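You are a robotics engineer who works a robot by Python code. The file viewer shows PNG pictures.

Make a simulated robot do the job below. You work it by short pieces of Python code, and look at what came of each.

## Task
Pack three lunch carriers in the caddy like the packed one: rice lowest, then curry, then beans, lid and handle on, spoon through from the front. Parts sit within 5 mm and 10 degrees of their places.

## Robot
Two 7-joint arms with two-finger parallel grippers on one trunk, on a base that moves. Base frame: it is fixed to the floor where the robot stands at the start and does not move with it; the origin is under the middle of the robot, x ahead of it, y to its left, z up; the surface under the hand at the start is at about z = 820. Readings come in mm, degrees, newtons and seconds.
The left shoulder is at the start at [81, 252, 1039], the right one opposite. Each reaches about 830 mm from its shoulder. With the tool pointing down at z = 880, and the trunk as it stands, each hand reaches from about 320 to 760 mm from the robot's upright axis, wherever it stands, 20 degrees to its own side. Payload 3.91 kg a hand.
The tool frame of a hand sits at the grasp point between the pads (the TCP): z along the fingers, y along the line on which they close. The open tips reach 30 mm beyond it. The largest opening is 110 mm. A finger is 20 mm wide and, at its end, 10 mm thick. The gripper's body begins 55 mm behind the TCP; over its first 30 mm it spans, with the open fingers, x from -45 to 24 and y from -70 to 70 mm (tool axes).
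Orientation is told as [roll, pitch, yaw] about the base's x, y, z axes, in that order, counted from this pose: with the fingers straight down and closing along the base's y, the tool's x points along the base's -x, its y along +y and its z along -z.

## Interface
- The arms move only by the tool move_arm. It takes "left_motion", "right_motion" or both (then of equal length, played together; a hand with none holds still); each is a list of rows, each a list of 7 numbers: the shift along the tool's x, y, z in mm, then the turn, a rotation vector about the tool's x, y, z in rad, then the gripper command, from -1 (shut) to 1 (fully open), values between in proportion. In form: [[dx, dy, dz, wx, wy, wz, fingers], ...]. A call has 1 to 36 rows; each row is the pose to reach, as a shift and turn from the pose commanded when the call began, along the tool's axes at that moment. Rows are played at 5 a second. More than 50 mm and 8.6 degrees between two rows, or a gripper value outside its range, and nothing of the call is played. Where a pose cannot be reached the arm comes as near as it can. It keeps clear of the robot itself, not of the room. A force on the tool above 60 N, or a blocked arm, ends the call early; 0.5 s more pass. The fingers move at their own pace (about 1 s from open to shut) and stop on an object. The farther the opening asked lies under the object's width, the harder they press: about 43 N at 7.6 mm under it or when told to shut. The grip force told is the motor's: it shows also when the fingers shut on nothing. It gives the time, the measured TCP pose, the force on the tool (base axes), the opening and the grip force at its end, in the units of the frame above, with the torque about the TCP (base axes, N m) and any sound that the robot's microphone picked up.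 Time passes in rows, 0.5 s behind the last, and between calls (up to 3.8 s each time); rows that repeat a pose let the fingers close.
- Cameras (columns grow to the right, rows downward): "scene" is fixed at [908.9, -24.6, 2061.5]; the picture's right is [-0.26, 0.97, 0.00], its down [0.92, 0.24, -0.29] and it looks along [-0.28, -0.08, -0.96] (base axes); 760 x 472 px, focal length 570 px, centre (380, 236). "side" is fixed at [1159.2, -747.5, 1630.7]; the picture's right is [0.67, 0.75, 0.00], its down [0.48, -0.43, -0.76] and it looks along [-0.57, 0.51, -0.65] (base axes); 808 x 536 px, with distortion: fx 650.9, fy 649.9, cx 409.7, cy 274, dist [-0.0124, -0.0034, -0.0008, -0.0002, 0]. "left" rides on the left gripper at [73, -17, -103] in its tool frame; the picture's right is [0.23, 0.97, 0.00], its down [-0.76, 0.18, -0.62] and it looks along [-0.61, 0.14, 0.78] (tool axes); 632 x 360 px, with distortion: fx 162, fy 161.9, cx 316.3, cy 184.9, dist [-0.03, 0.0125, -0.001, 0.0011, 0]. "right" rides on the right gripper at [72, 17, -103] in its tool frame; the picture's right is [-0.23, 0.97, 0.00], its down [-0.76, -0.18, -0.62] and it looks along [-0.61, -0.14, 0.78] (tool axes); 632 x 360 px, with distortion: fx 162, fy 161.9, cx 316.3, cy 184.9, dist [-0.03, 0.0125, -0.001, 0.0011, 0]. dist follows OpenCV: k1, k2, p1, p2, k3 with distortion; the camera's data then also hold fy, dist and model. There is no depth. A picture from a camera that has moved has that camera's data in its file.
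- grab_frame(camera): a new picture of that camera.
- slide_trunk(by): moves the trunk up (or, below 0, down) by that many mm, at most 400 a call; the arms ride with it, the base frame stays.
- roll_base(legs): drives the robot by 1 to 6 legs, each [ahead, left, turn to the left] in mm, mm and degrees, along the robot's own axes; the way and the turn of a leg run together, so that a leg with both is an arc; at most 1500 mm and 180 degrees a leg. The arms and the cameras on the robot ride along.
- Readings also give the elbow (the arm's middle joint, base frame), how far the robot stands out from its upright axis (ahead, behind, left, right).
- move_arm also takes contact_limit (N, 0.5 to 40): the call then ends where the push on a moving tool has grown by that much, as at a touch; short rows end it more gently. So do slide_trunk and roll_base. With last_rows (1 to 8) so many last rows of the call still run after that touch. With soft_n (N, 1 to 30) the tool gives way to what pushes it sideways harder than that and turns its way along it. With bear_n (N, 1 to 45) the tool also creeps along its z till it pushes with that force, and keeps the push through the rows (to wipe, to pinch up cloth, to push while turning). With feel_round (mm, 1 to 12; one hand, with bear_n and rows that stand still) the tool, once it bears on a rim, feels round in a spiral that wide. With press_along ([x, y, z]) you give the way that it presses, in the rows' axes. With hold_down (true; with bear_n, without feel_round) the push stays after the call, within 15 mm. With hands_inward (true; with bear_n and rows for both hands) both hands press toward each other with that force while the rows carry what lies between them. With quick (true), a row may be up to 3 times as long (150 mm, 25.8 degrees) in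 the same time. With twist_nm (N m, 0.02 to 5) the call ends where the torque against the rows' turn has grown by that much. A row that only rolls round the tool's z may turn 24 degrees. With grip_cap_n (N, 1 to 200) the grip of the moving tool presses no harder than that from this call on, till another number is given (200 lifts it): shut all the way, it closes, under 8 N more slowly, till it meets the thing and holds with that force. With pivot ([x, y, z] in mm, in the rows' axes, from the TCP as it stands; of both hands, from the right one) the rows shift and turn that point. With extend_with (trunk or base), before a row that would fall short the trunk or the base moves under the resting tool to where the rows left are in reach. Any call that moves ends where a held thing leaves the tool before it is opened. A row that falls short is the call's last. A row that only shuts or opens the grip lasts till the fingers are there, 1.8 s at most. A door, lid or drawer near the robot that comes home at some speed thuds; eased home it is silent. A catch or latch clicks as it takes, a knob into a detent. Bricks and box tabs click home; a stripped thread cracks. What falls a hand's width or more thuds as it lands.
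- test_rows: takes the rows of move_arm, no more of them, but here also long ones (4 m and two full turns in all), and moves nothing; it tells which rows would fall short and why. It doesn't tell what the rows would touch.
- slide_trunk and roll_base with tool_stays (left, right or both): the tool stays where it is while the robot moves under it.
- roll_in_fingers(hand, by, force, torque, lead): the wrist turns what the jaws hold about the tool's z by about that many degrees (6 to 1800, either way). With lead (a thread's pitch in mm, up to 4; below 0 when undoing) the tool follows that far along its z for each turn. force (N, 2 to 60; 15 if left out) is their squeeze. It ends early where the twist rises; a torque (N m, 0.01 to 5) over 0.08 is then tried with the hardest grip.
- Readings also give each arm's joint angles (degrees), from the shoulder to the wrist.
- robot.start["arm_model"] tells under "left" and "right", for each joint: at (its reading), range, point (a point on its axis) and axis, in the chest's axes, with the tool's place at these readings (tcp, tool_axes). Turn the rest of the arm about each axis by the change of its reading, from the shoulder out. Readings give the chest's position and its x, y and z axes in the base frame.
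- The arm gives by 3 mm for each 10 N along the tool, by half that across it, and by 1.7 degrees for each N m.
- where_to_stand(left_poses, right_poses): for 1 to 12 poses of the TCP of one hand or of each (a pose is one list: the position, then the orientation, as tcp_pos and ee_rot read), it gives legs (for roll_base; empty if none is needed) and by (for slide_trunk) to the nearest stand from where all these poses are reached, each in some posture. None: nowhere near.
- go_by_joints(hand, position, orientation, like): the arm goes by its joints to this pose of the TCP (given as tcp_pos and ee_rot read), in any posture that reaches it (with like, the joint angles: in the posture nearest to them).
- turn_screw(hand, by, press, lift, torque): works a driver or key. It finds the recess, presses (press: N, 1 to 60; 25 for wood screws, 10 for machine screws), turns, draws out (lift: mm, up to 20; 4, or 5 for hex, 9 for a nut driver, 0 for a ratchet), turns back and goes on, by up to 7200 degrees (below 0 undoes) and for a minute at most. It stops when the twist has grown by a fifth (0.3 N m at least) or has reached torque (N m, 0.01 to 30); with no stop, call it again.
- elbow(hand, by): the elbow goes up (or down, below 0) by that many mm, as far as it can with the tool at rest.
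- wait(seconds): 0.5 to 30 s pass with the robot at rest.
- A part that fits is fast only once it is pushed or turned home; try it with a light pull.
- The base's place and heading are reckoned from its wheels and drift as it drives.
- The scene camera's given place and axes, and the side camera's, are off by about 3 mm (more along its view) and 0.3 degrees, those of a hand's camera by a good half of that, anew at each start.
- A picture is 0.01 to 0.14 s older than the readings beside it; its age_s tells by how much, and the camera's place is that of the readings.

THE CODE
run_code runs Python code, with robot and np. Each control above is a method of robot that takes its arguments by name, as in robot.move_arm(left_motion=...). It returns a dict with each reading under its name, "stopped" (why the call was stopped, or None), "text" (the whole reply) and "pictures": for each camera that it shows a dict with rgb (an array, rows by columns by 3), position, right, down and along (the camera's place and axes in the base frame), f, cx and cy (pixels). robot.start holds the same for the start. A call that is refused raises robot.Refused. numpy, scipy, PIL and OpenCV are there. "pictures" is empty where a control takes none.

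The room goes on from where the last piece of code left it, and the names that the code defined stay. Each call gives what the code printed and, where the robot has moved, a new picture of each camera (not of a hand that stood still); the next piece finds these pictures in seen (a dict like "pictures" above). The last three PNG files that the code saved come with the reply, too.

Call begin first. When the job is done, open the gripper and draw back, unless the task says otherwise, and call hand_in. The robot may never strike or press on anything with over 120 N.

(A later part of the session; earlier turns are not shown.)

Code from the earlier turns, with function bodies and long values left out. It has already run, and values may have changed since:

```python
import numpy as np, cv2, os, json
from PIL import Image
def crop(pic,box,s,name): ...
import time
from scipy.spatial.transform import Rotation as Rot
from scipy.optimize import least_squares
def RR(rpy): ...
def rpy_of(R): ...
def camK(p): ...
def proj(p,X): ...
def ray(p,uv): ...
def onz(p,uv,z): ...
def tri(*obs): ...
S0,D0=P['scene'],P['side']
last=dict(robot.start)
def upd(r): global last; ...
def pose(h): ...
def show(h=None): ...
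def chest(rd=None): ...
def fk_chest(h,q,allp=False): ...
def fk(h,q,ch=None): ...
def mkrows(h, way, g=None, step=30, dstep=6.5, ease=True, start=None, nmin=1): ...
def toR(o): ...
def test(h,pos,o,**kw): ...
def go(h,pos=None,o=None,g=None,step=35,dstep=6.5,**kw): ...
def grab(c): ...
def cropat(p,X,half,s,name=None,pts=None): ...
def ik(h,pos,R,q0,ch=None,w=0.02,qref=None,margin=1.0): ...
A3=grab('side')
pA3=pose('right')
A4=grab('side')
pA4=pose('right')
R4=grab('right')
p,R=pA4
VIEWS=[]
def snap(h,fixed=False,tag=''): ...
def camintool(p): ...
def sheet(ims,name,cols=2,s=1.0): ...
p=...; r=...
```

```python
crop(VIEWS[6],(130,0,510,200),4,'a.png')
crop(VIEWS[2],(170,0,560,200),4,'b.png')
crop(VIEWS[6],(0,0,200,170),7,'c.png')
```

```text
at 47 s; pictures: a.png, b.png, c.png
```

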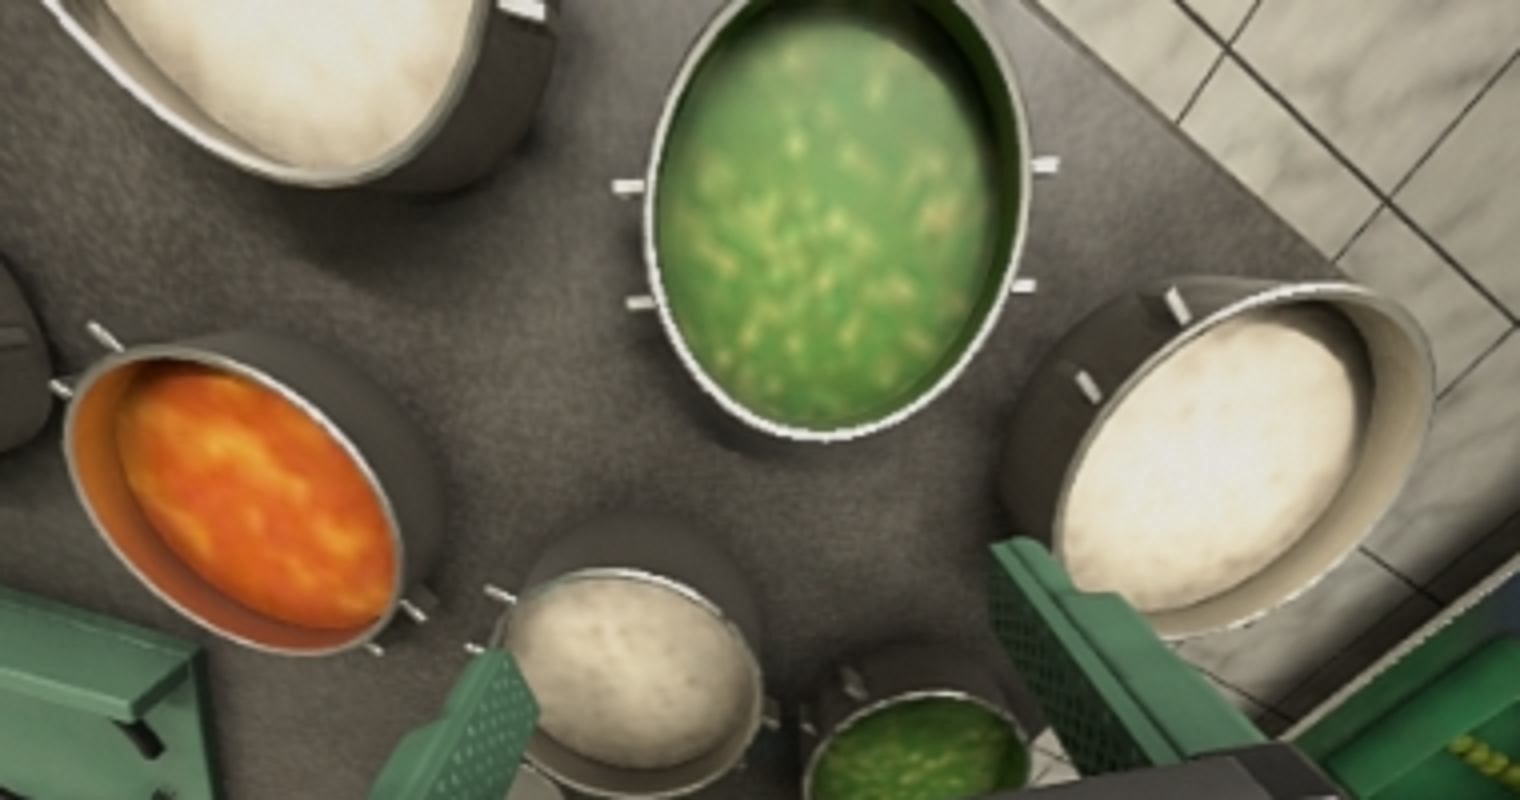

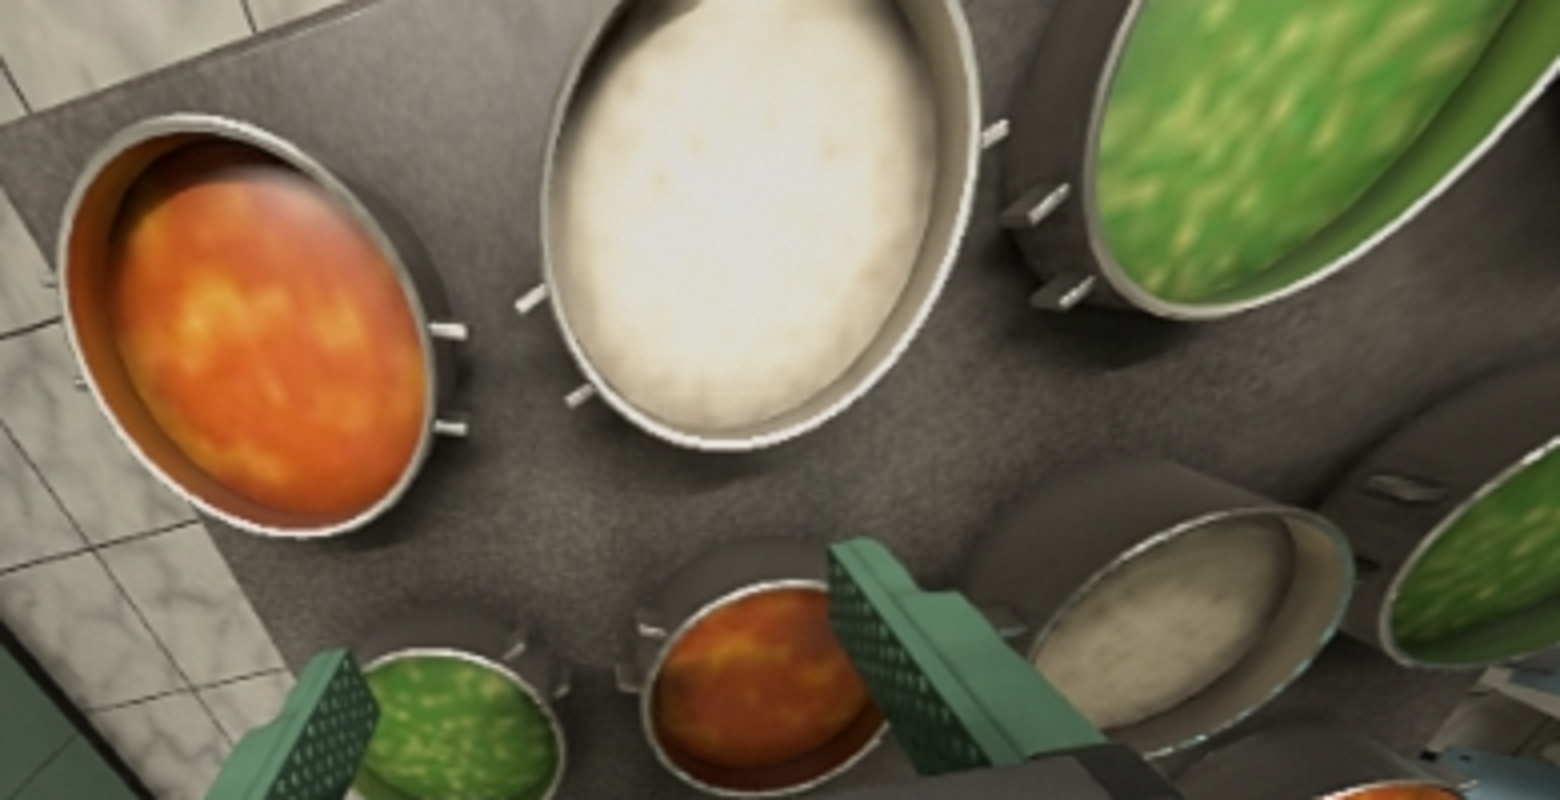

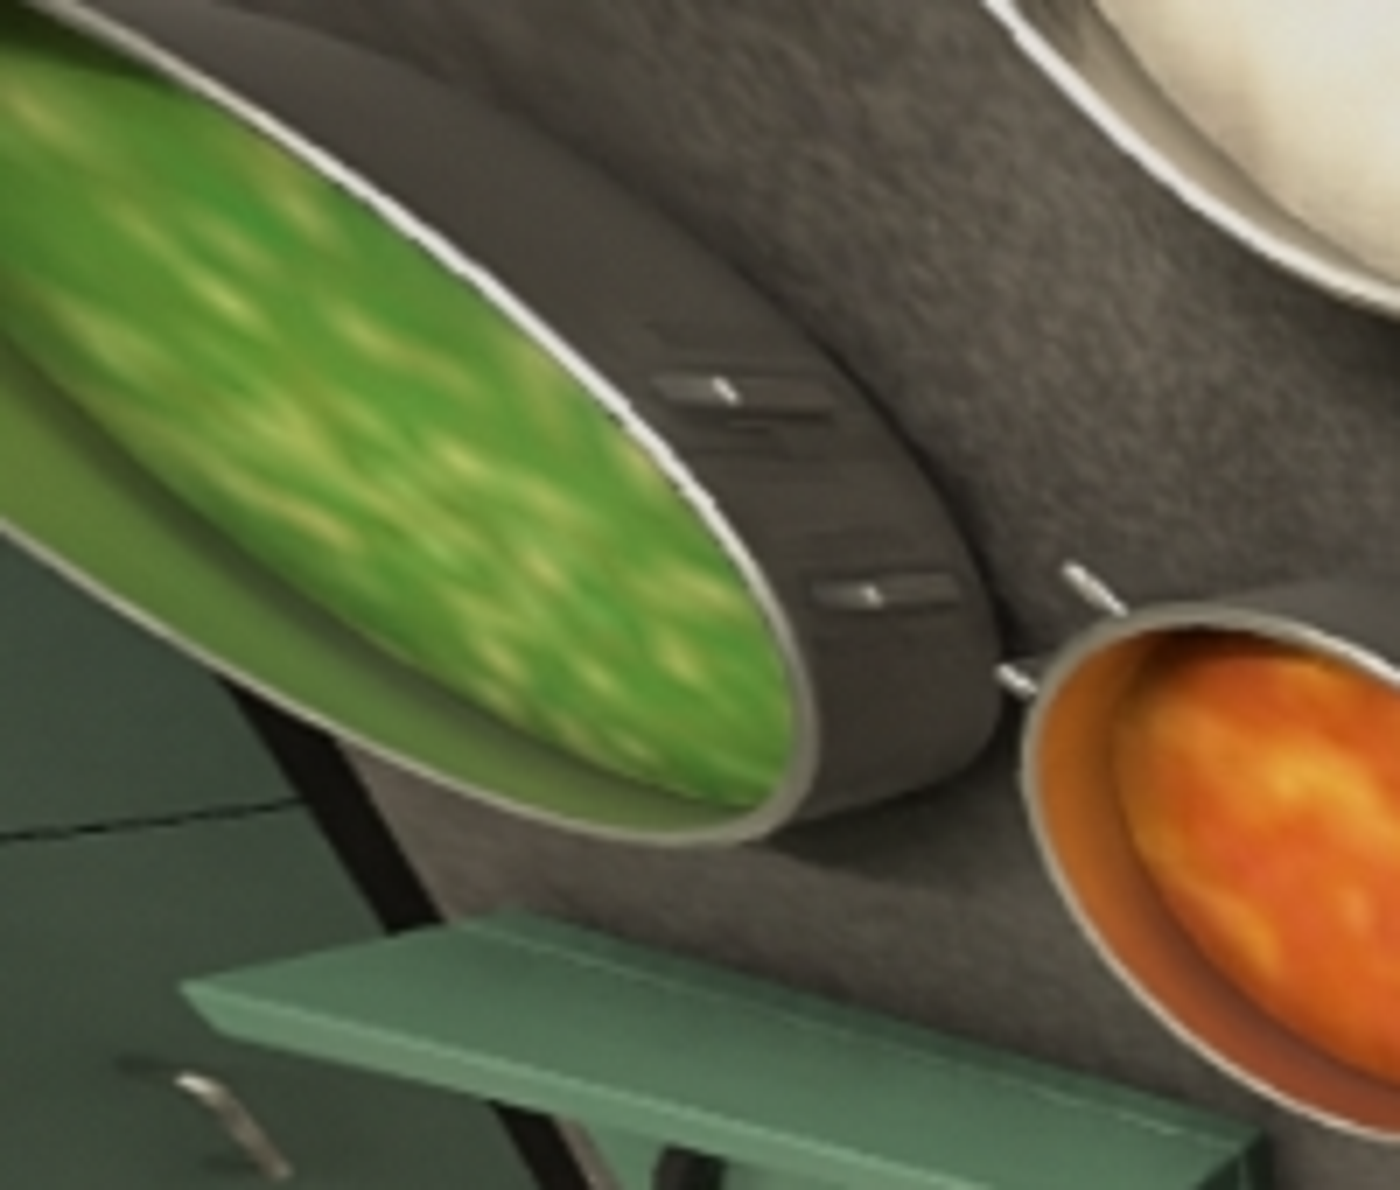

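```python
from scipy.ndimage import map_coordinates, gaussian_filter
ci=[camintool(v) for v in VIEWS]
GIVEN={'right':(np.mean([c[0] for c in ci],0),Rot.from_euler('xyz',[c[1] for c in ci],degrees=True).mean().as_matrix())}
print(GIVEN['right'][0],np.std([c[0] for c in ci],0))
EXT={'right':[GIVEN['right'][0].copy(),GIVEN['right'][1].copy()]}
FIX={'scene':np.zeros(6),'side':np.zeros(6)}
def rv(w): return Rot.from_rotvec(w).as_matrix()
def toolpose(v):
    if 'tp' not in v:
        K,d,Rc,c=camK(v);t,Rg=GIVEN[v['cam']]
        R2=Rc.T@Rg.T
        R=Rot.from_matrix([v['Rt'],R2]).mean().as_matrix()
        pf=fk(v['cam'],v['q'],v['chest'])[0]
        v['tp']=(0.4*v['tcp']+0.4*(c-R@t)+0.2*pf,R)
    return v['tp']
def cam(v,dv=None,de=None):
    # corrected camera dict
    o={k:v[k] for k in ('f','cx','cy','rgb')};
    for k in ('fy','dist'):
        if k in v:o[k]=v[k]
    if v['cam'] in FIX:
        K,d,Rc,c=camK(v);e=FIX[v['cam']] if de is None else de
        c=c+e[:3];Rw=rv(np.radians(e[3:]))@Rc.T
    else:
        p,R=toolpose(v)
        if dv is None: dv=v.get('dv')
        if dv is not None: p=p+dv[:3];R=rv(np.radians(dv[3:]))@R
        t,Re=EXT[v['cam']]
        if de is not None: t=t+de[:3];Re=rv(np.radians(de[3:]))@Re
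        c=p+R@t;Rw=R@Re;o['tool']=(p,R)
    o['position']=c;o['right'],o['down'],o['along']=Rw.T
    return o
def box(x,y,z): return np.array([[a,b,c] for a in x for b in y for c in z],float)
def gmask(v,opening=110):
    m=np.zeros(v['rgb'].shape[:2],np.uint8)
    if v['cam'] in FIX: return m
    c=cam(v);p,R=c['tool'];o=v.get('open',opening)/2
    for B in [box([-25,25],[-63,63],[-85,-54]),box([-11,11],[o-1,o+11],[10,31]),box([-11,11],[-o+1,-o-11],[10,31]),box([-11,11],[o-1,o+17],[-55,12]),box([-11,11],[-o+1,-o-17],[-55,12]),box([-14,14],[-o-19,o+19],[-60,-48])]:
        uv=proj(c,p+B@R.T);cv2.fillConvexPoly(m,cv2.convexHull(np.round(uv).astype(np.int32)),1)
    m[250:]=1
    return cv2.dilate(m,np.ones((5,5),np.uint8))
def circ(c,r,n=72,a=None):
    a=np.linspace(0,2*np.pi,n,endpoint=False) if a is None else a
    return np.c_[c[0]+r*np.cos(a),c[1]+r*np.sin(a),np.full(len(a),c[2])]
def infront(c,X):
    Y=(X-c['position']);z=Y@c['along'];return z>0.35*np.linalg.norm(Y,axis=1)
def edges(v,c,X,Xo,w=3,pol=-1,thr=8,chan=None,sig=0.6):
    # X model pts, Xo pts shifted outward; returns idx, uv, normal
    key=('g',str(chan),sig)
    if key not in v:
        im=v['rgb'].astype(float);g=im.mean(2) if chan is None else im@np.array(chan,float)
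        v[key]=gaussian_filter(g,sig)
    if 'mask' not in v: v['mask']=gmask(v)
    g=v[key];uv=proj(c,X);n=proj(c,Xo)-uv
    if len(X)>2 and getattr(edges,'tang',True):
        t=np.gradient(uv,axis=0);t/=np.linalg.norm(t,axis=1)[:,None]+1e-9;nn=np.c_[-t[:,1],t[:,0]];n=nn*np.sign((nn*n).sum(1))[:,None]
    n/=np.linalg.norm(n,axis=1)[:,None]+1e-9
    H,W=g.shape
    ok=infront(c,X)&(uv[:,0]>w+2)&(uv[:,0]<W-w-3)&(uv[:,1]>w+2)&(uv[:,1]<H-w-3)
    ok[ok]&=v['mask'][uv[ok,1].round().astype(int),uv[ok,0].round().astype(int)]==0
    idx=np.where(ok)[0]
    if len(idx)==0: return idx,np.zeros((0,2)),np.zeros((0,2))
    s=np.arange(-w-.5,w+.51,0.125)
    Q=uv[idx,None,:]+s[None,:,None]*n[idx,None,:]
    pr=map_coordinates(g,[Q[...,1],Q[...,0]],order=3,mode='nearest')
    gr=(pr[:,8:]-pr[:,:-8]);gr=np.abs(gr) if pol==0 else gr*pol;ss=s[4:-4]
    k=gr.argmax(1);good=(gr.max(1)>thr)&(k>0)&(k<len(ss)-1)
    return idx[good],(uv[idx]+ss[k][:,None]*n[idx])[good],n[idx][good]
for p,n in ((S0,'scene'),(D0,'side')): p['cam']=n
TIN={'rice1':[271.4,-467.4],'bean1':[274.6,-317.2],'cur1':[285.2,-161.3],'bean2':[409.8,-465.9],'rice2':[410.7,-315.6],'rice3':[543.9,-465.4],'cur2':[544.2,-315.3],'cur3':[679.7,-465.5],'bean3':[679.8,-315.8]}
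ZT={'r':880.,'c':868.,'b':863.};RT=49.
def overlay(v,lines,boxx=None,s=3,pts=None,c=None,col=(255,0,255)):
    c=c or cam(v);H,W=v['rgb'].shape[:2];b=boxx or (0,0,W,H)
    a=np.array(Image.fromarray(v['rgb']).crop(b).resize((int((b[2]-b[0])*s),int((b[3]-b[1])*s)),Image.BICUBIC))
    for L in lines:
        L=np.array(L,float)
        if not infront(c,L).all(): continue
        q=(proj(c,L)-b[:2]+.5)*s-.5
        cv2.polylines(a,[np.round(q*16).astype(np.int32)],False,col,1,cv2.LINE_AA,4)
    if pts is not None:
        for q in (np.array(pts)-b[:2]+.5)*s-.5: cv2.circle(a,(int(round(q[0])),int(round(q[1]))),1,(0,255,255),-1)
    return a
def ring(c,r,n=60): X=circ(c,r,n);return np.r_[X,X[:1]]
sheet([overlay(VIEWS[i],[ring([*TIN[k],ZT[k[0]]],RT) for k in TIN],(100,0,532,230),2) for i in (1,2,4,6)],'a.png')
sheet([overlay(S0,[ring([*TIN[k],ZT[k[0]]],RT) for k in TIN],(170,50,430,310),3),overlay(D0,[ring([*TIN[k],ZT[k[0]]],RT) for k in TIN],(150,190,470,490),3)],'b.png')
```

```text
[  73.36   17.55 -103.59] [1.3  1.28 0.74]
at 47 s; pictures: a.png, b.png
```

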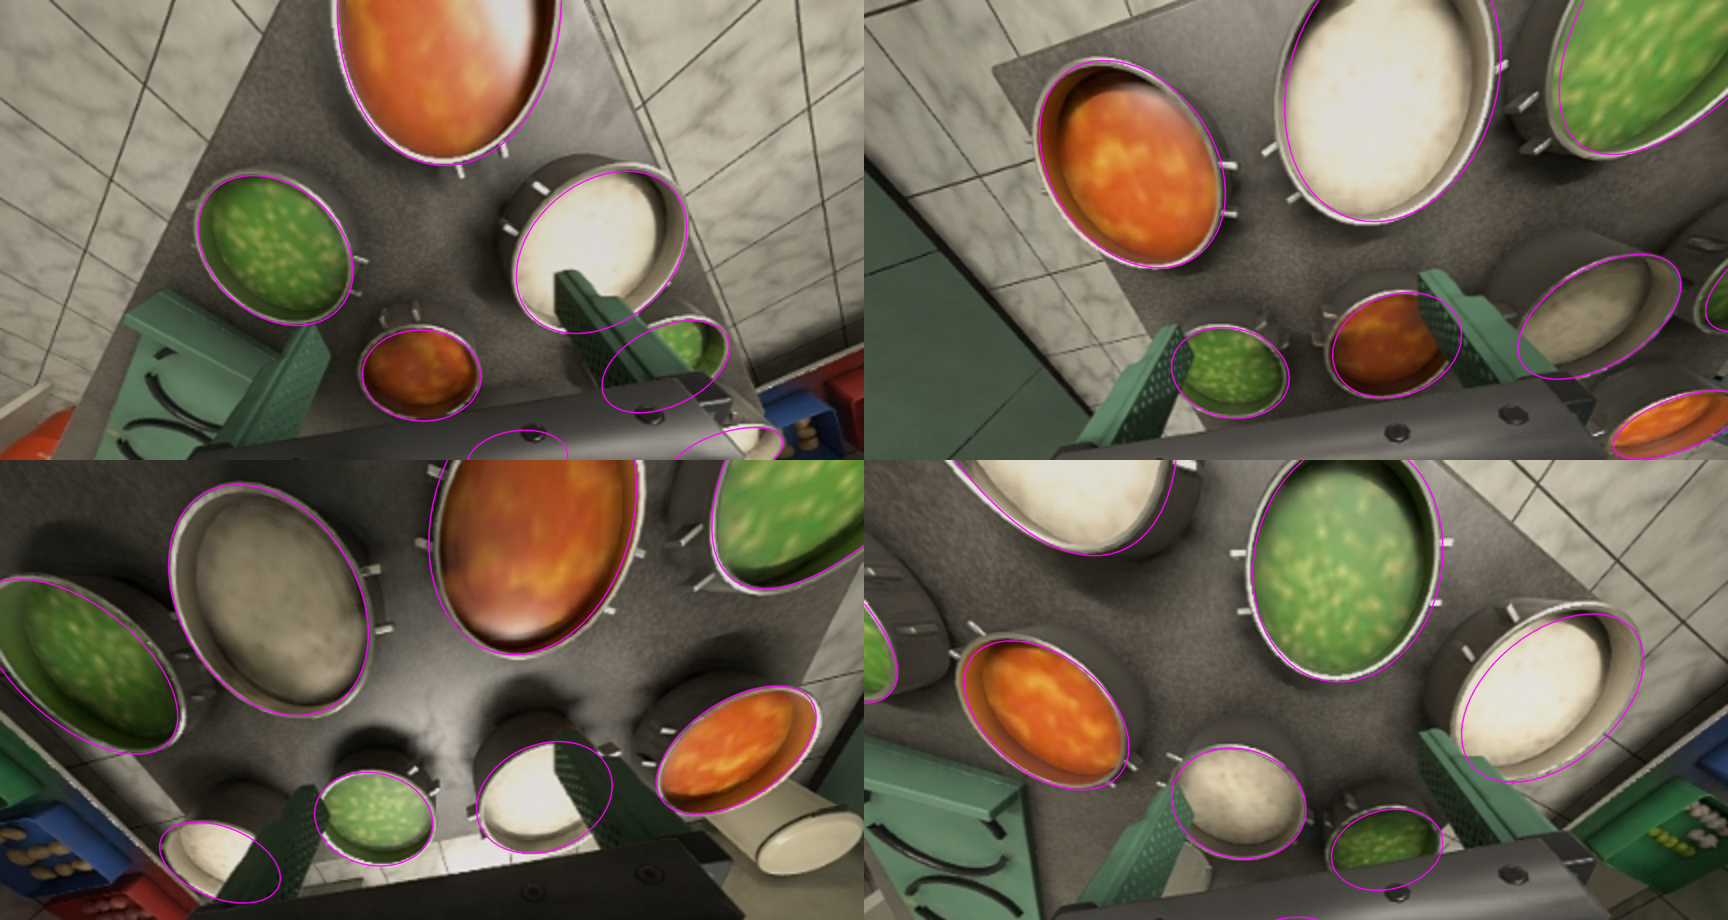

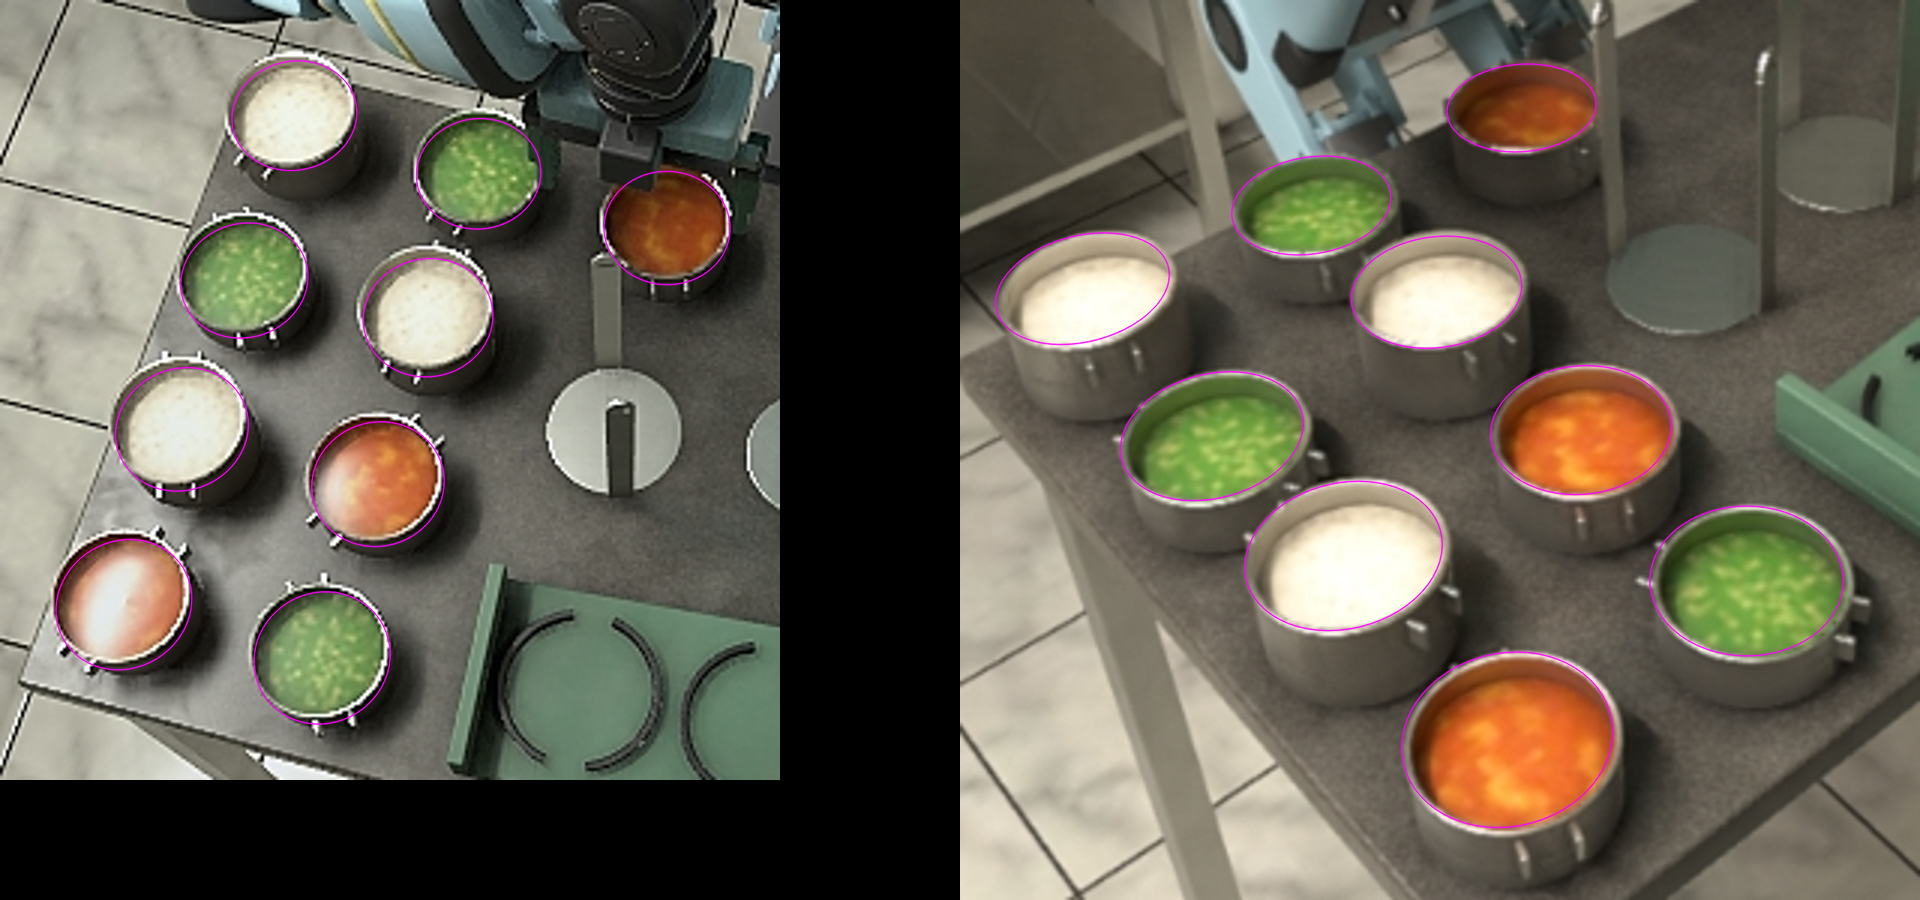

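```python
from scipy.sparse import lil_matrix
names=list(TIN)
def bundle(views,w):
    global RT
    obs=[]
    a=np.linspace(0,2*np.pi,72,endpoint=False)
    for vi,v in enumerate(views):
        c=cam(v)
        for ti,k in enumerate(names):
            C=[*TIN[k],ZT[k[0]]]
            if v['cam'] not in FIX and np.linalg.norm(c['position']-C)>380: continue
            idx,uv,n=edges(v,c,circ(C,RT),circ(C,RT+1),w=w if v['cam'] not in FIX else min(w,3.5),thr=12,chan=[.2,.3,.5])
            if len(idx)>8: obs.append((vi,ti,a[idx],uv,n))
    nv=len(views)
    x0=np.r_[np.array([TIN[k] for k in names]).ravel(),ZT['r'],ZT['c'],ZT['b'],RT,np.zeros(6),0.,np.concatenate([FIX[v['cam']] if v['cam'] in FIX else v.get('dv',np.zeros(6)) for v in views])]
    t0=EXT['right'][0]-GIVEN['right'][0];r0=np.degrees(Rot.from_matrix(EXT['right'][1]@GIVEN['right'][1].T).as_rotvec())
    def f(x):
        de=x[22:28];dv=x[29:].reshape(nv,6)
        cs=[cam(v,de=dv[i]) if v['cam'] in FIX else cam(v,dv[i],de) for i,v in enumerate(views)]
        res=[]
        for vi,ti,aa,uv,n in obs:
            X=circ([x[2*ti],x[2*ti+1],x[18+'rcb'.index(names[ti][0])]],x[21],a=aa)
            e=(((proj(cs[vi],X)-uv)*n).sum(1)+x[28])/0.35
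            res.append(np.sign(e)*np.sqrt(np.log1p(e*e))*0.6)
        pri=[(de[:3]+t0)/2.,(de[3:]+r0)/0.3]
        for i,v in enumerate(views): pri.append(dv[i]/([3,3,3,.3,.3,.3] if v['cam'] in FIX else [.7,.7,.7,.12,.12,.12]))
        return np.concatenate(res+pri)
    s=least_squares(f,x0,max_nfev=12)
    x=s.x
    for ti,k in enumerate(names): TIN[k]=list(x[2*ti:2*ti+2])
    ZT.update(r=x[18],c=x[19],b=x[20]);RT=x[21]
    de=x[22:28];EXT['right']=[EXT['right'][0]+de[:3],rv(np.radians(de[3:]))@EXT['right'][1]]
    for i,v in enumerate(views):
        if v['cam'] in FIX: FIX[v['cam']]=x[29+6*i:35+6*i]
        else: v['dv']=x[29+6*i:35+6*i]
    print('cost',round(s.cost),len(s.fun),'RT',round(RT,2),{k:round(z,1) for k,z in ZT.items()},'ext',EXT['right'][0],de[3:]+r0,'bias',x[28])
    return obs
RT=50.5
t=time.time()
for w in (5,3,2,1.5): obs=bundle(VIEWS+[S0,D0],w)
print(time.time()-t,FIX);print(np.array([v['dv'] for v in VIEWS]))
print({k:np.round(v,1).tolist() for k,v in TIN.items()})
sheet([overlay(VIEWS[i],[ring([*TIN[k],ZT[k[0]]],RT) for k in TIN],(100,0,532,230),2) for i in (1,2,4,6)],'a.png')
```

```text
cost 477 3879 RT 49.79 {'r': np.float64(881.9), 'c': np.float64(867.6), 'b': np.float64(861.6)} ext [  73.     17.19 -104.57] [-0.15  0.26  0.  ] bias 0.5095326426249654
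cost 391 3950 RT 49.78 {'r': np.float64(882.4), 'c': np.float64(868.1), 'b': np.float64(861.9)} ext [  72.95   17.16 -104.9 ] [-0.15  0.26 -0.02] bias 0.5571147769446336
cost 355 3918 RT 49.78 {'r': np.float64(882.4), 'c': np.float64(868.1), 'b': np.float64(861.9)} ext [  72.93   17.17 -104.93] [-0.15  0.27 -0.02] bias 0.5534269167730772
cost 338 3905 RT 49.76 {'r': np.float64(882.4), 'c': np.float64(868.1), 'b': np.float64(862.0)} ext [  72.93   17.18 -104.93] [-0.15  0.26 -0.02] bias 0.5632884989358607
99.02830004692078 {'scene': array([ 1.22,  2.37, -1.07,  0.06, -0.3 ,  0.11]), 'side': array([-2.18,  0.53, -1.99, -0.17,  0.  , -0.1 ])}
[[-0.26  0.15 -0.21  0.01  0.07  0.  ]
 [ 0.7  -0.66  0.1  -0.05 -0.01 -0.05]
 [-0.   -0.02  0.58 -0.15 -0.12  0.06]
 [-0.29  0.31 -0.49 -0.11  0.04 -0.06]
 [ 0.55 -0.14 -0.02  0.05  0.06  0.06]
 [-0.93 -0.21 -1.07 -0.05  0.06 -0.  ]
 [ 0.04 -0.04  0.44 -0.04 -0.02 -0.08]
 [-0.48 -0.17  0.18 -0.02  0.04 -0.06]
 [ 0.15  0.25  0.2  -0.03  0.06  0.03]
 [ 0.59  0.13  0.05 -0.01 -0.11 -0.02]
 [-0.01  0.25  0.4  -0.02  0.01  0.12]]
{'rice1': [278.6, -468.9], 'bean1': [278.4, -316.7], 'cur1': [289.2, -161.7], 'bean2': [412.8, -466.9], 'rice2': [413.4, -316.8], 'rice3': [548.1, -467.1], 'cur2': [548.3, -316.8], 'cur3': [683.4, -467.1], 'bean3': [683.1, -317.1]}
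at 47 s; pictures: a.png
```

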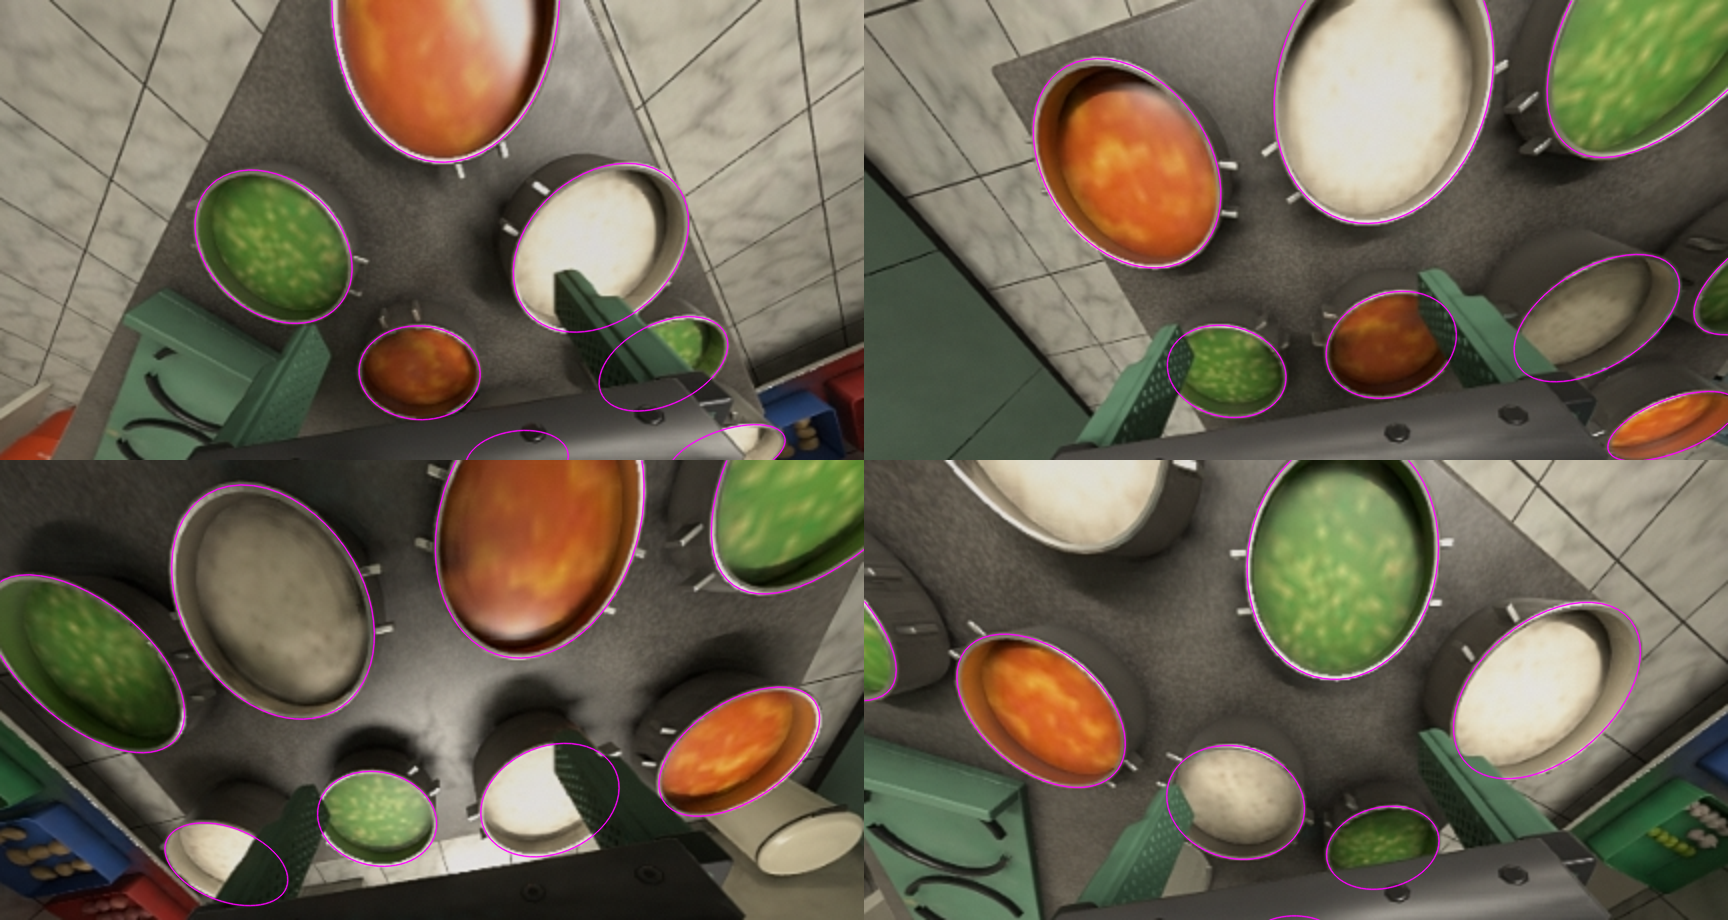

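```python
def px(xy,b,s): return (np.array(xy,float)+.5)/s-.5+np.array(b[:2])
RT=50.
c6,c2=cam(VIEWS[6]),cam(VIEWS[2])
b6=(130,0);b2=(170,0)
C=np.array([*TIN['bean2'],0])
for z in (856,852,848):
    print(z,[ (onz(c6,px(q,b6,4),z)-C)[:2].round(1).tolist() for q in [(614,186),(628,303),(1057,163),(1035,286)]])
print(tri((c6,px((614,186),b6,4)),(c2,px((1031,217),b2,4)))[0]-C,tri((c6,px((628,303),b6,4)),(c2,px((1062,303),b2,4)))[0]-C)
print('lug bottom', tri((c2,px((1004,220),b2,4)),(cam(VIEWS[6]),px((614,186),b6,4))))
def boxlines(x,y,z,p=np.zeros(3),R=np.eye(3)):
    B=box(x,y,z);E=[(0,1),(2,3),(4,5),(6,7),(0,2),(1,3),(4,6),(5,7),(0,4),(1,5),(2,6),(3,7)]
    return [p+np.linspace(B[a],B[b],6)@R.T for a,b in E]
def fingers(c,o=110):
    p,R=c['tool'];return boxlines([-10,10],[o/2,o/2+10],[-45,30],p,R)+boxlines([-10,10],[-o/2,-o/2-10],[-45,30],p,R)+boxlines([-24,24],[-60,60],[-55,-70],p,R)
Image.fromarray(overlay(VIEWS[6],fingers(c6),(170,110,480,280),5)).save('a.png')
def Rz(a): return Rot.from_euler('z',a,degrees=True).as_matrix()
# top-down rectified views of each tin at the lug height
def rect(v,C,z,half=75,res=0.4,yaw=0,c=None):
    c=c or cam(v);n=int(2*half/res);g=(np.arange(n)-n/2+.5)*res
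    gx,gy=np.meshgrid(g,g,indexing='ij')   # rows: +x down, cols: +y right
    X=np.c_[gx.ravel(),gy.ravel(),np.zeros(n*n)]@Rz(yaw).T+[C[0],C[1],z]
    uv=proj(c,X).astype(np.float32);uv[~infront(c,X)]=-100
    return cv2.remap(v['rgb'],uv[:,0].reshape(n,n),uv[:,1].reshape(n,n),cv2.INTER_CUBIC)
sheet([rect(VIEWS[i],TIN['bean2'],852) for i in (2,4,6,7,8,9)],'b.png',3)
```

```text
856 [[56.7, 16.2], [44.4, 38.8], [-43.8, -39.3], [-56.9, -16.7]]
852 [[57.4, 16.3], [44.8, 39.3], [-45.0, -40.2], [-58.3, -17.2]]
848 [[58.0, 16.4], [45.3, 39.8], [-46.2, -41.1], [-59.7, -17.7]]
[ 56.88  16.17 855.12] [ 44.5   38.67 855.09]
lug bottom (array([ 471.37, -450.58,  844.59]), [0.2, 0.2])
at 47 s; pictures: a.png, b.png
```

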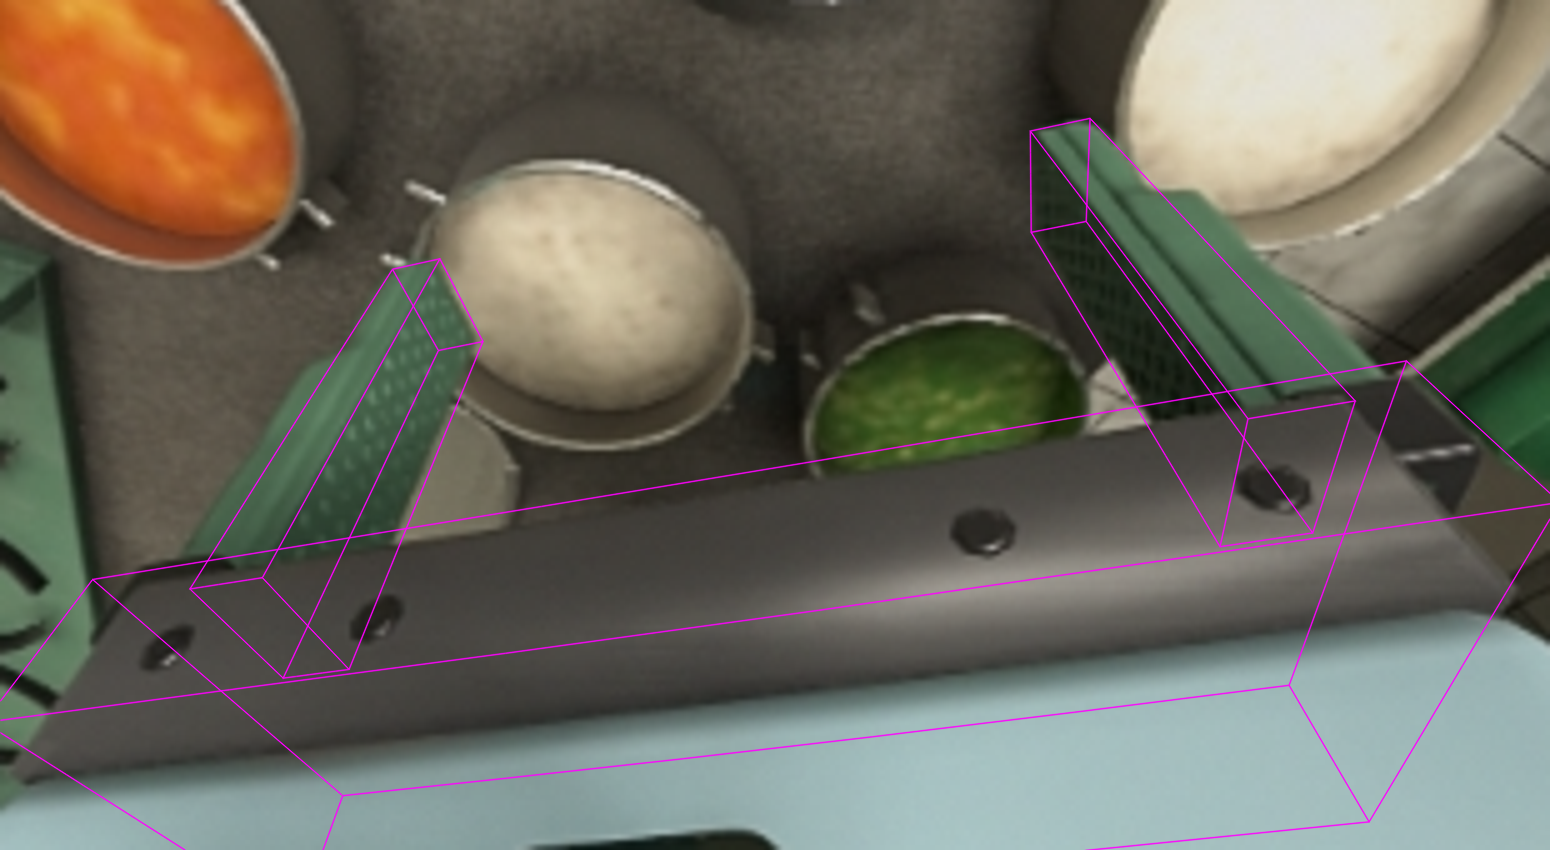

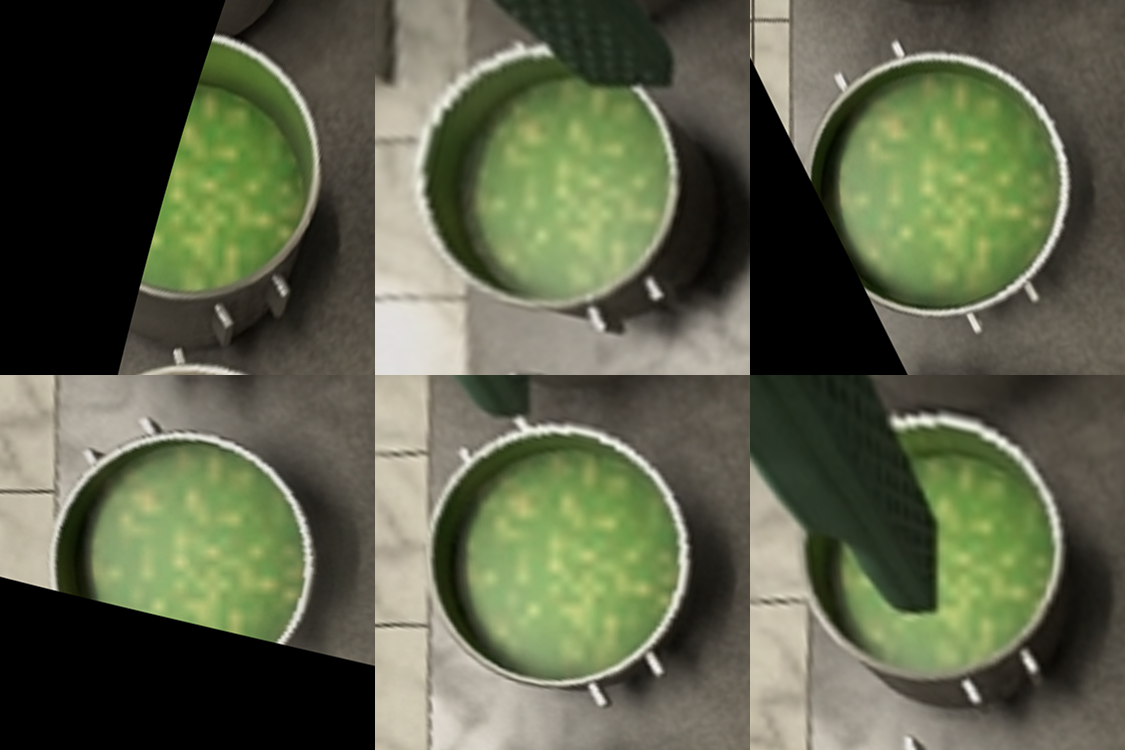

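```python
CMD={}
def look(h,X,o,tag='',**kw):
    go(h,X,o,**kw);upd(robot.wait(seconds=0.5));p=snap(h,tag=tag);p['open']=last[h+'_opening']
    print(len(VIEWS)-1,p['tcp'],np.array(last[h+'_ee_rot']),np.round(p['q']).astype(int));return p
go('right',[480,-378,1080],[0,0,200])
n0=len(VIEWS)
look('right',[500,-170,1075],[0,0,190],'fr')
look('right',[440,-200,1075],[0,0,110],'fr')
look('right',[430,-60,1075],[0,0,130],'fr')
look('right',[490,-20,1075],[0,0,190],'fr')
look('right',[620,-60,1075],[0,0,185],'fr')
look('right',[640,-140,960],[0,0,185],'fr')
sheet([v['rgb'][:230] for v in VIEWS[n0:]],'a.png',2,1.4)
```

```text
11 [ 499.4 -171.7 1073.6] [   0.6   -0.2 -169.6] [119  36 -80  99 -84 103  53]
12 [ 439.5 -199.4 1075.4] [  0.   -0.2 109.8] [122  46 -81 114 -79 101 140]
13 [ 430.7  -60.2 1073.7] [ -0.2   0.3 129.7] [124  24 -82 107 -79  99 134]
14 [ 488.9  -21.1 1077.3] [  -0.3   -0.3 -169.9] [122  14 -80  88 -83 102  65]
!! right stopped: None err [-0.6  1.9 -2.9] ang 0.4
15 [ 619.4  -57.9 1072.1] [  -0.1    0.  -175.1] [122   6 -83  52 -89 101  41]
!! right stopped: None err [ 1.2 -0.3  4.1] ang 0.1
16 [ 641.1 -140.   964.4] [  -0.1    0.  -175.1] [113  16 -86  56 -94  92  35]
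at 65 s; pictures: scene, right, side, a.png
```

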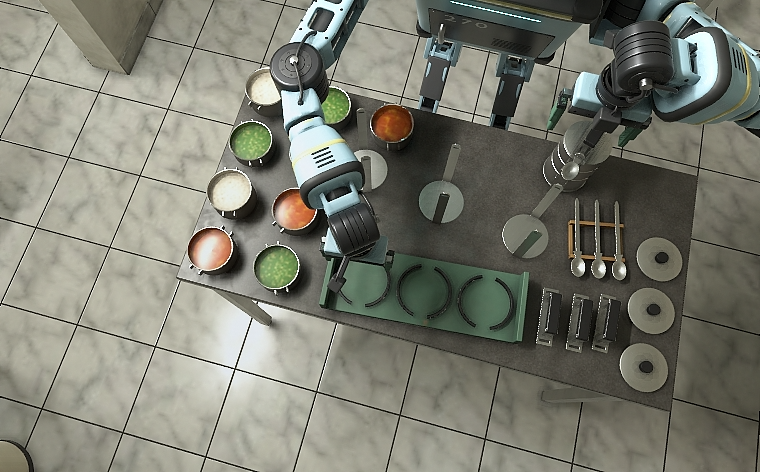

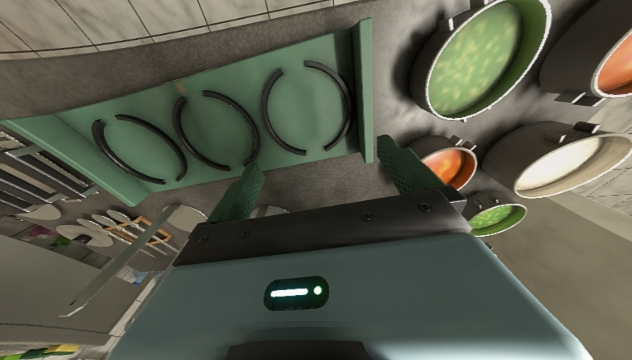

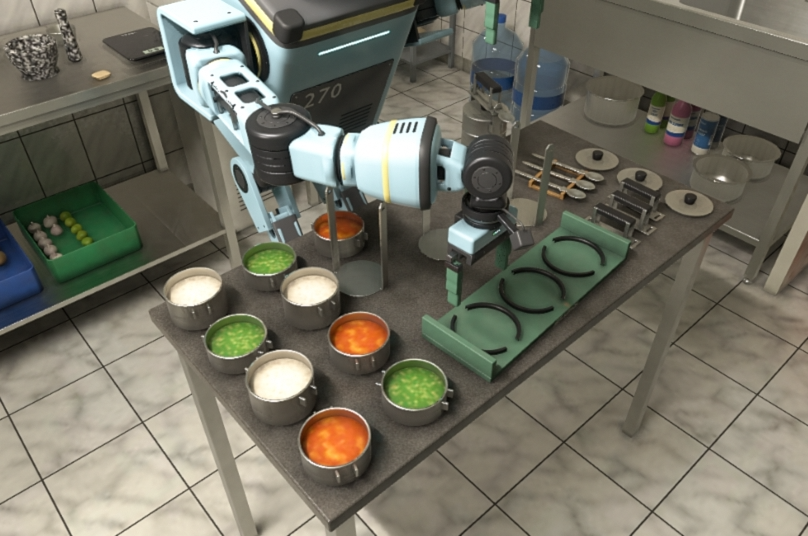

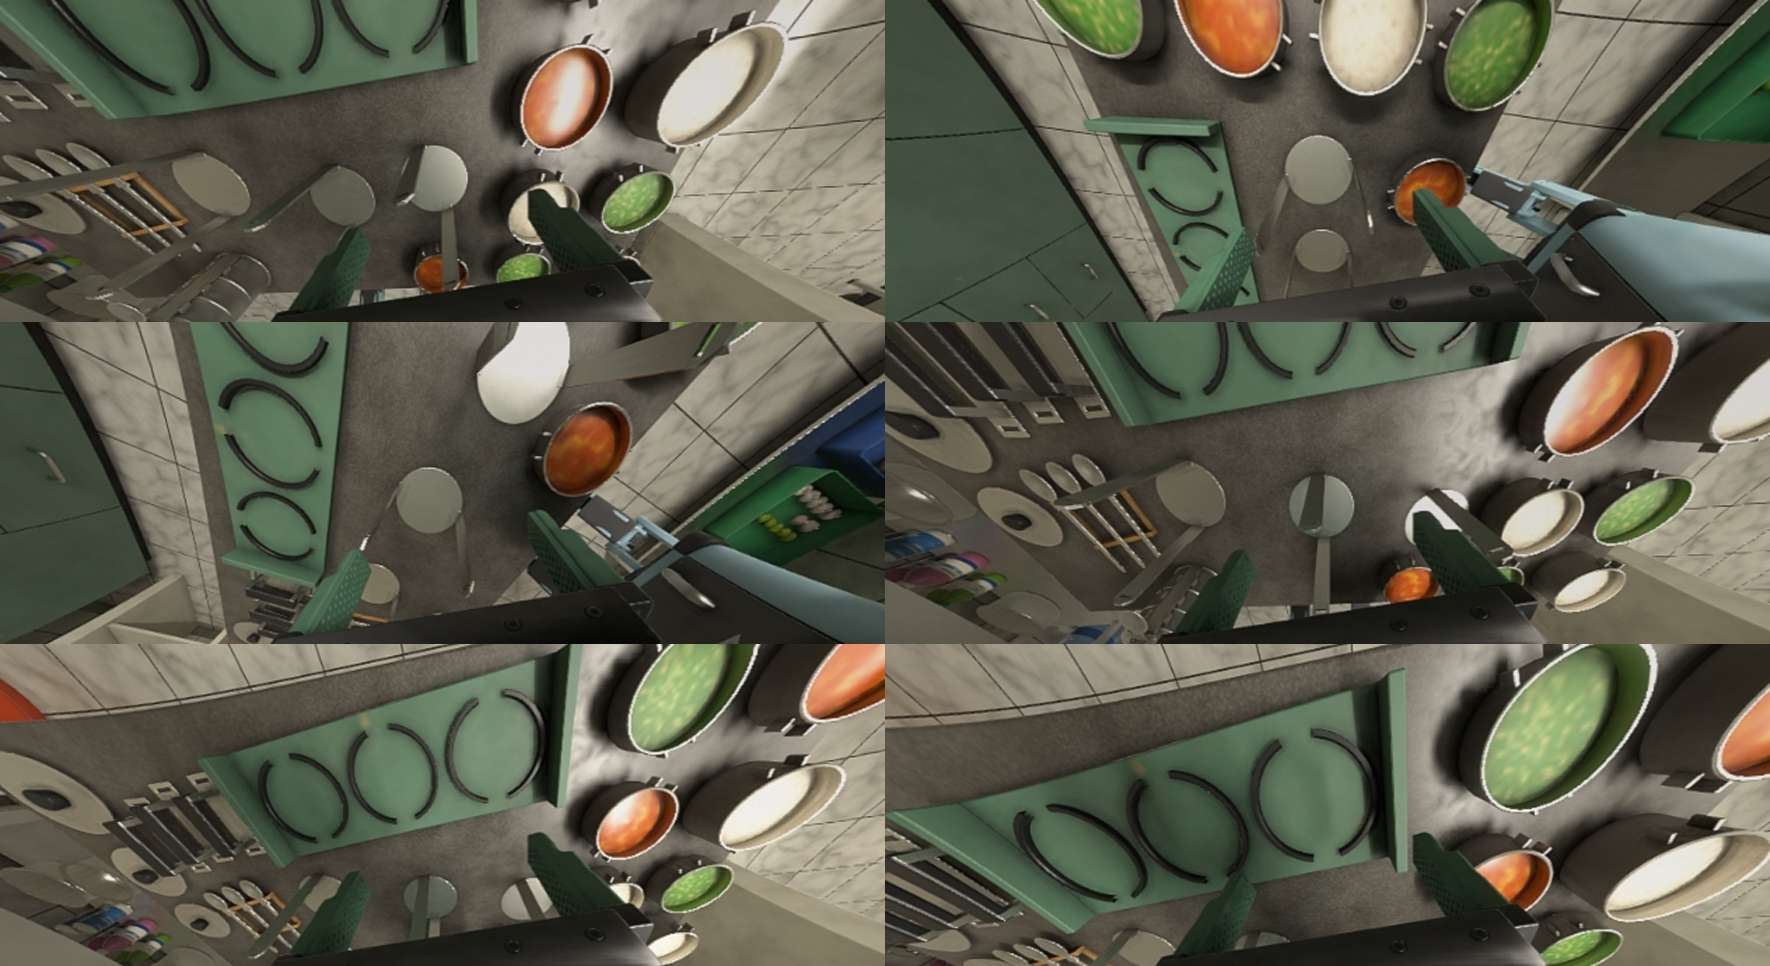

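```python
S1=dict(seen['scene']);S1['cam']='scene';D1=dict(seen['side']);D1['cam']='side'
cS,cD=cam(S0),cam(D0)
FR={}
for n,a,b in [('f1',((372.5,136),(364,189.5)),((376.5,184),(418.5,206))),('f2',((456,144),(428,151)),((444,195),(468,173.5))),('f3',((558.5,184),(516,121)),((536.5,230),(550,144)))]:
    A=tri((cS,a[0]),(cD,a[1]));B=tri((cS,b[0]),(cD,b[1]));print(n,A,B)
    d=B[0]-A[0];FR[n]=[*((A[0]+B[0])/2)[:2],np.degrees(np.arctan2(d[1],d[0]))]
print(FR)
FG=dict(r=53.,ui=53.,uo=56.,w=10.,h=195.,t=3.)
def framelines(f,z0=820.):
    R=Rz(f[2]);p=np.array([f[0],f[1],z0]);L=[ring([f[0],f[1],z0+FG['t']],FG['r'])]
    for s in (1,-1): L+=boxlines([s*FG['ui'],s*FG['uo']],[-FG['w'],FG['w']],[0,FG['h']],p,R)
    return L
L=sum([framelines(f) for f in FR.values()],[])
sheet([overlay(v,L,(100,30,532,240),2) for v in VIEWS[11:17]],'a.png')
sheet([overlay(S1,L,(300,90,500,260),4),overlay(D1,L,(290,130,490,320),4)],'b.png')
print(last['text'])
```

```text
f1 (array([ 400.29, -175.12, 1009.43]), [1.6, 1.6]) (array([ 500.09, -139.67, 1010.11]), [1.2, 1.2])
f2 (array([ 377.19,   -5.82, 1010.99]), [1.0, 1.0]) (array([ 486.8 ,   -6.17, 1010.58]), [3.0, 3.0])
f3 (array([ 408.23,  208.89, 1009.75]), [0.0, 0.0]) (array([ 514.51,  183.93, 1011.39]), [0.4, 0.4])
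{'f1': [np.float64(450.18790278840413), np.float64(-157.3939007708046), np.float64(19.551631665300295)], 'f2': [np.float64(431.99336213933094), np.float64(-5.995395019850819), np.float64(-0.17962273527541706)], 'f3': [np.float64(461.37030820129564), np.float64(196.40886868555447), np.float64(-13.218746803626331)]}
t: 65.3
left_tcp_pos: [385.4, 197.4, 1212.8]
left_ee_rot: [-0.1, 0.0, 0.0]
left_ft_force: [0.2, 0.4, -0.4]
left_mean force: [-0.28, 0.13, -0.04]
left_ft_torque: [-0.02, -0.02, -0.01]
left_opening: 110.0
left_grasp_force: 0.2
left_joint angles: [135.5, 42.8, -69.4, 111.0, 119.2, -115.0, 77.7]
left_elbow: [302.2, 456.0, 1260.6]
right_tcp_pos: [641.1, -140.0, 964.4]
right_ee_rot: [-0.1, 0.0, -175.1]
right_ft_force: [-0.3, 0.3, -0.1]
right_mean force: [0.21, -0.06, 0.23]
right_ft_torque: [-0.03, 0.01, -0.01]
right_opening: 109.9
right_grasp_force: 0.0
right_joint angles: [112.7, 16.0, -86.1, 55.9, -93.5, 91.5, 34.8]
right_elbow: [384.9, -314.6, 1148.8]
trunk travel left (down, up): [-419.0, 95.0]
robot x, y, heading: [-0.5, -1.0, 0.1]
stands out: [743.0, 283.0, 530.0, 385.0]
chest position: [40.0, 0.8, 1165.3]
chest axes: [[0.9078, 0.0, -0.4194], [0.0, 1.0, 0.0], [0.4194, 0.0, 0.9078]]
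at 65 s; pictures: a.png, b.png
```

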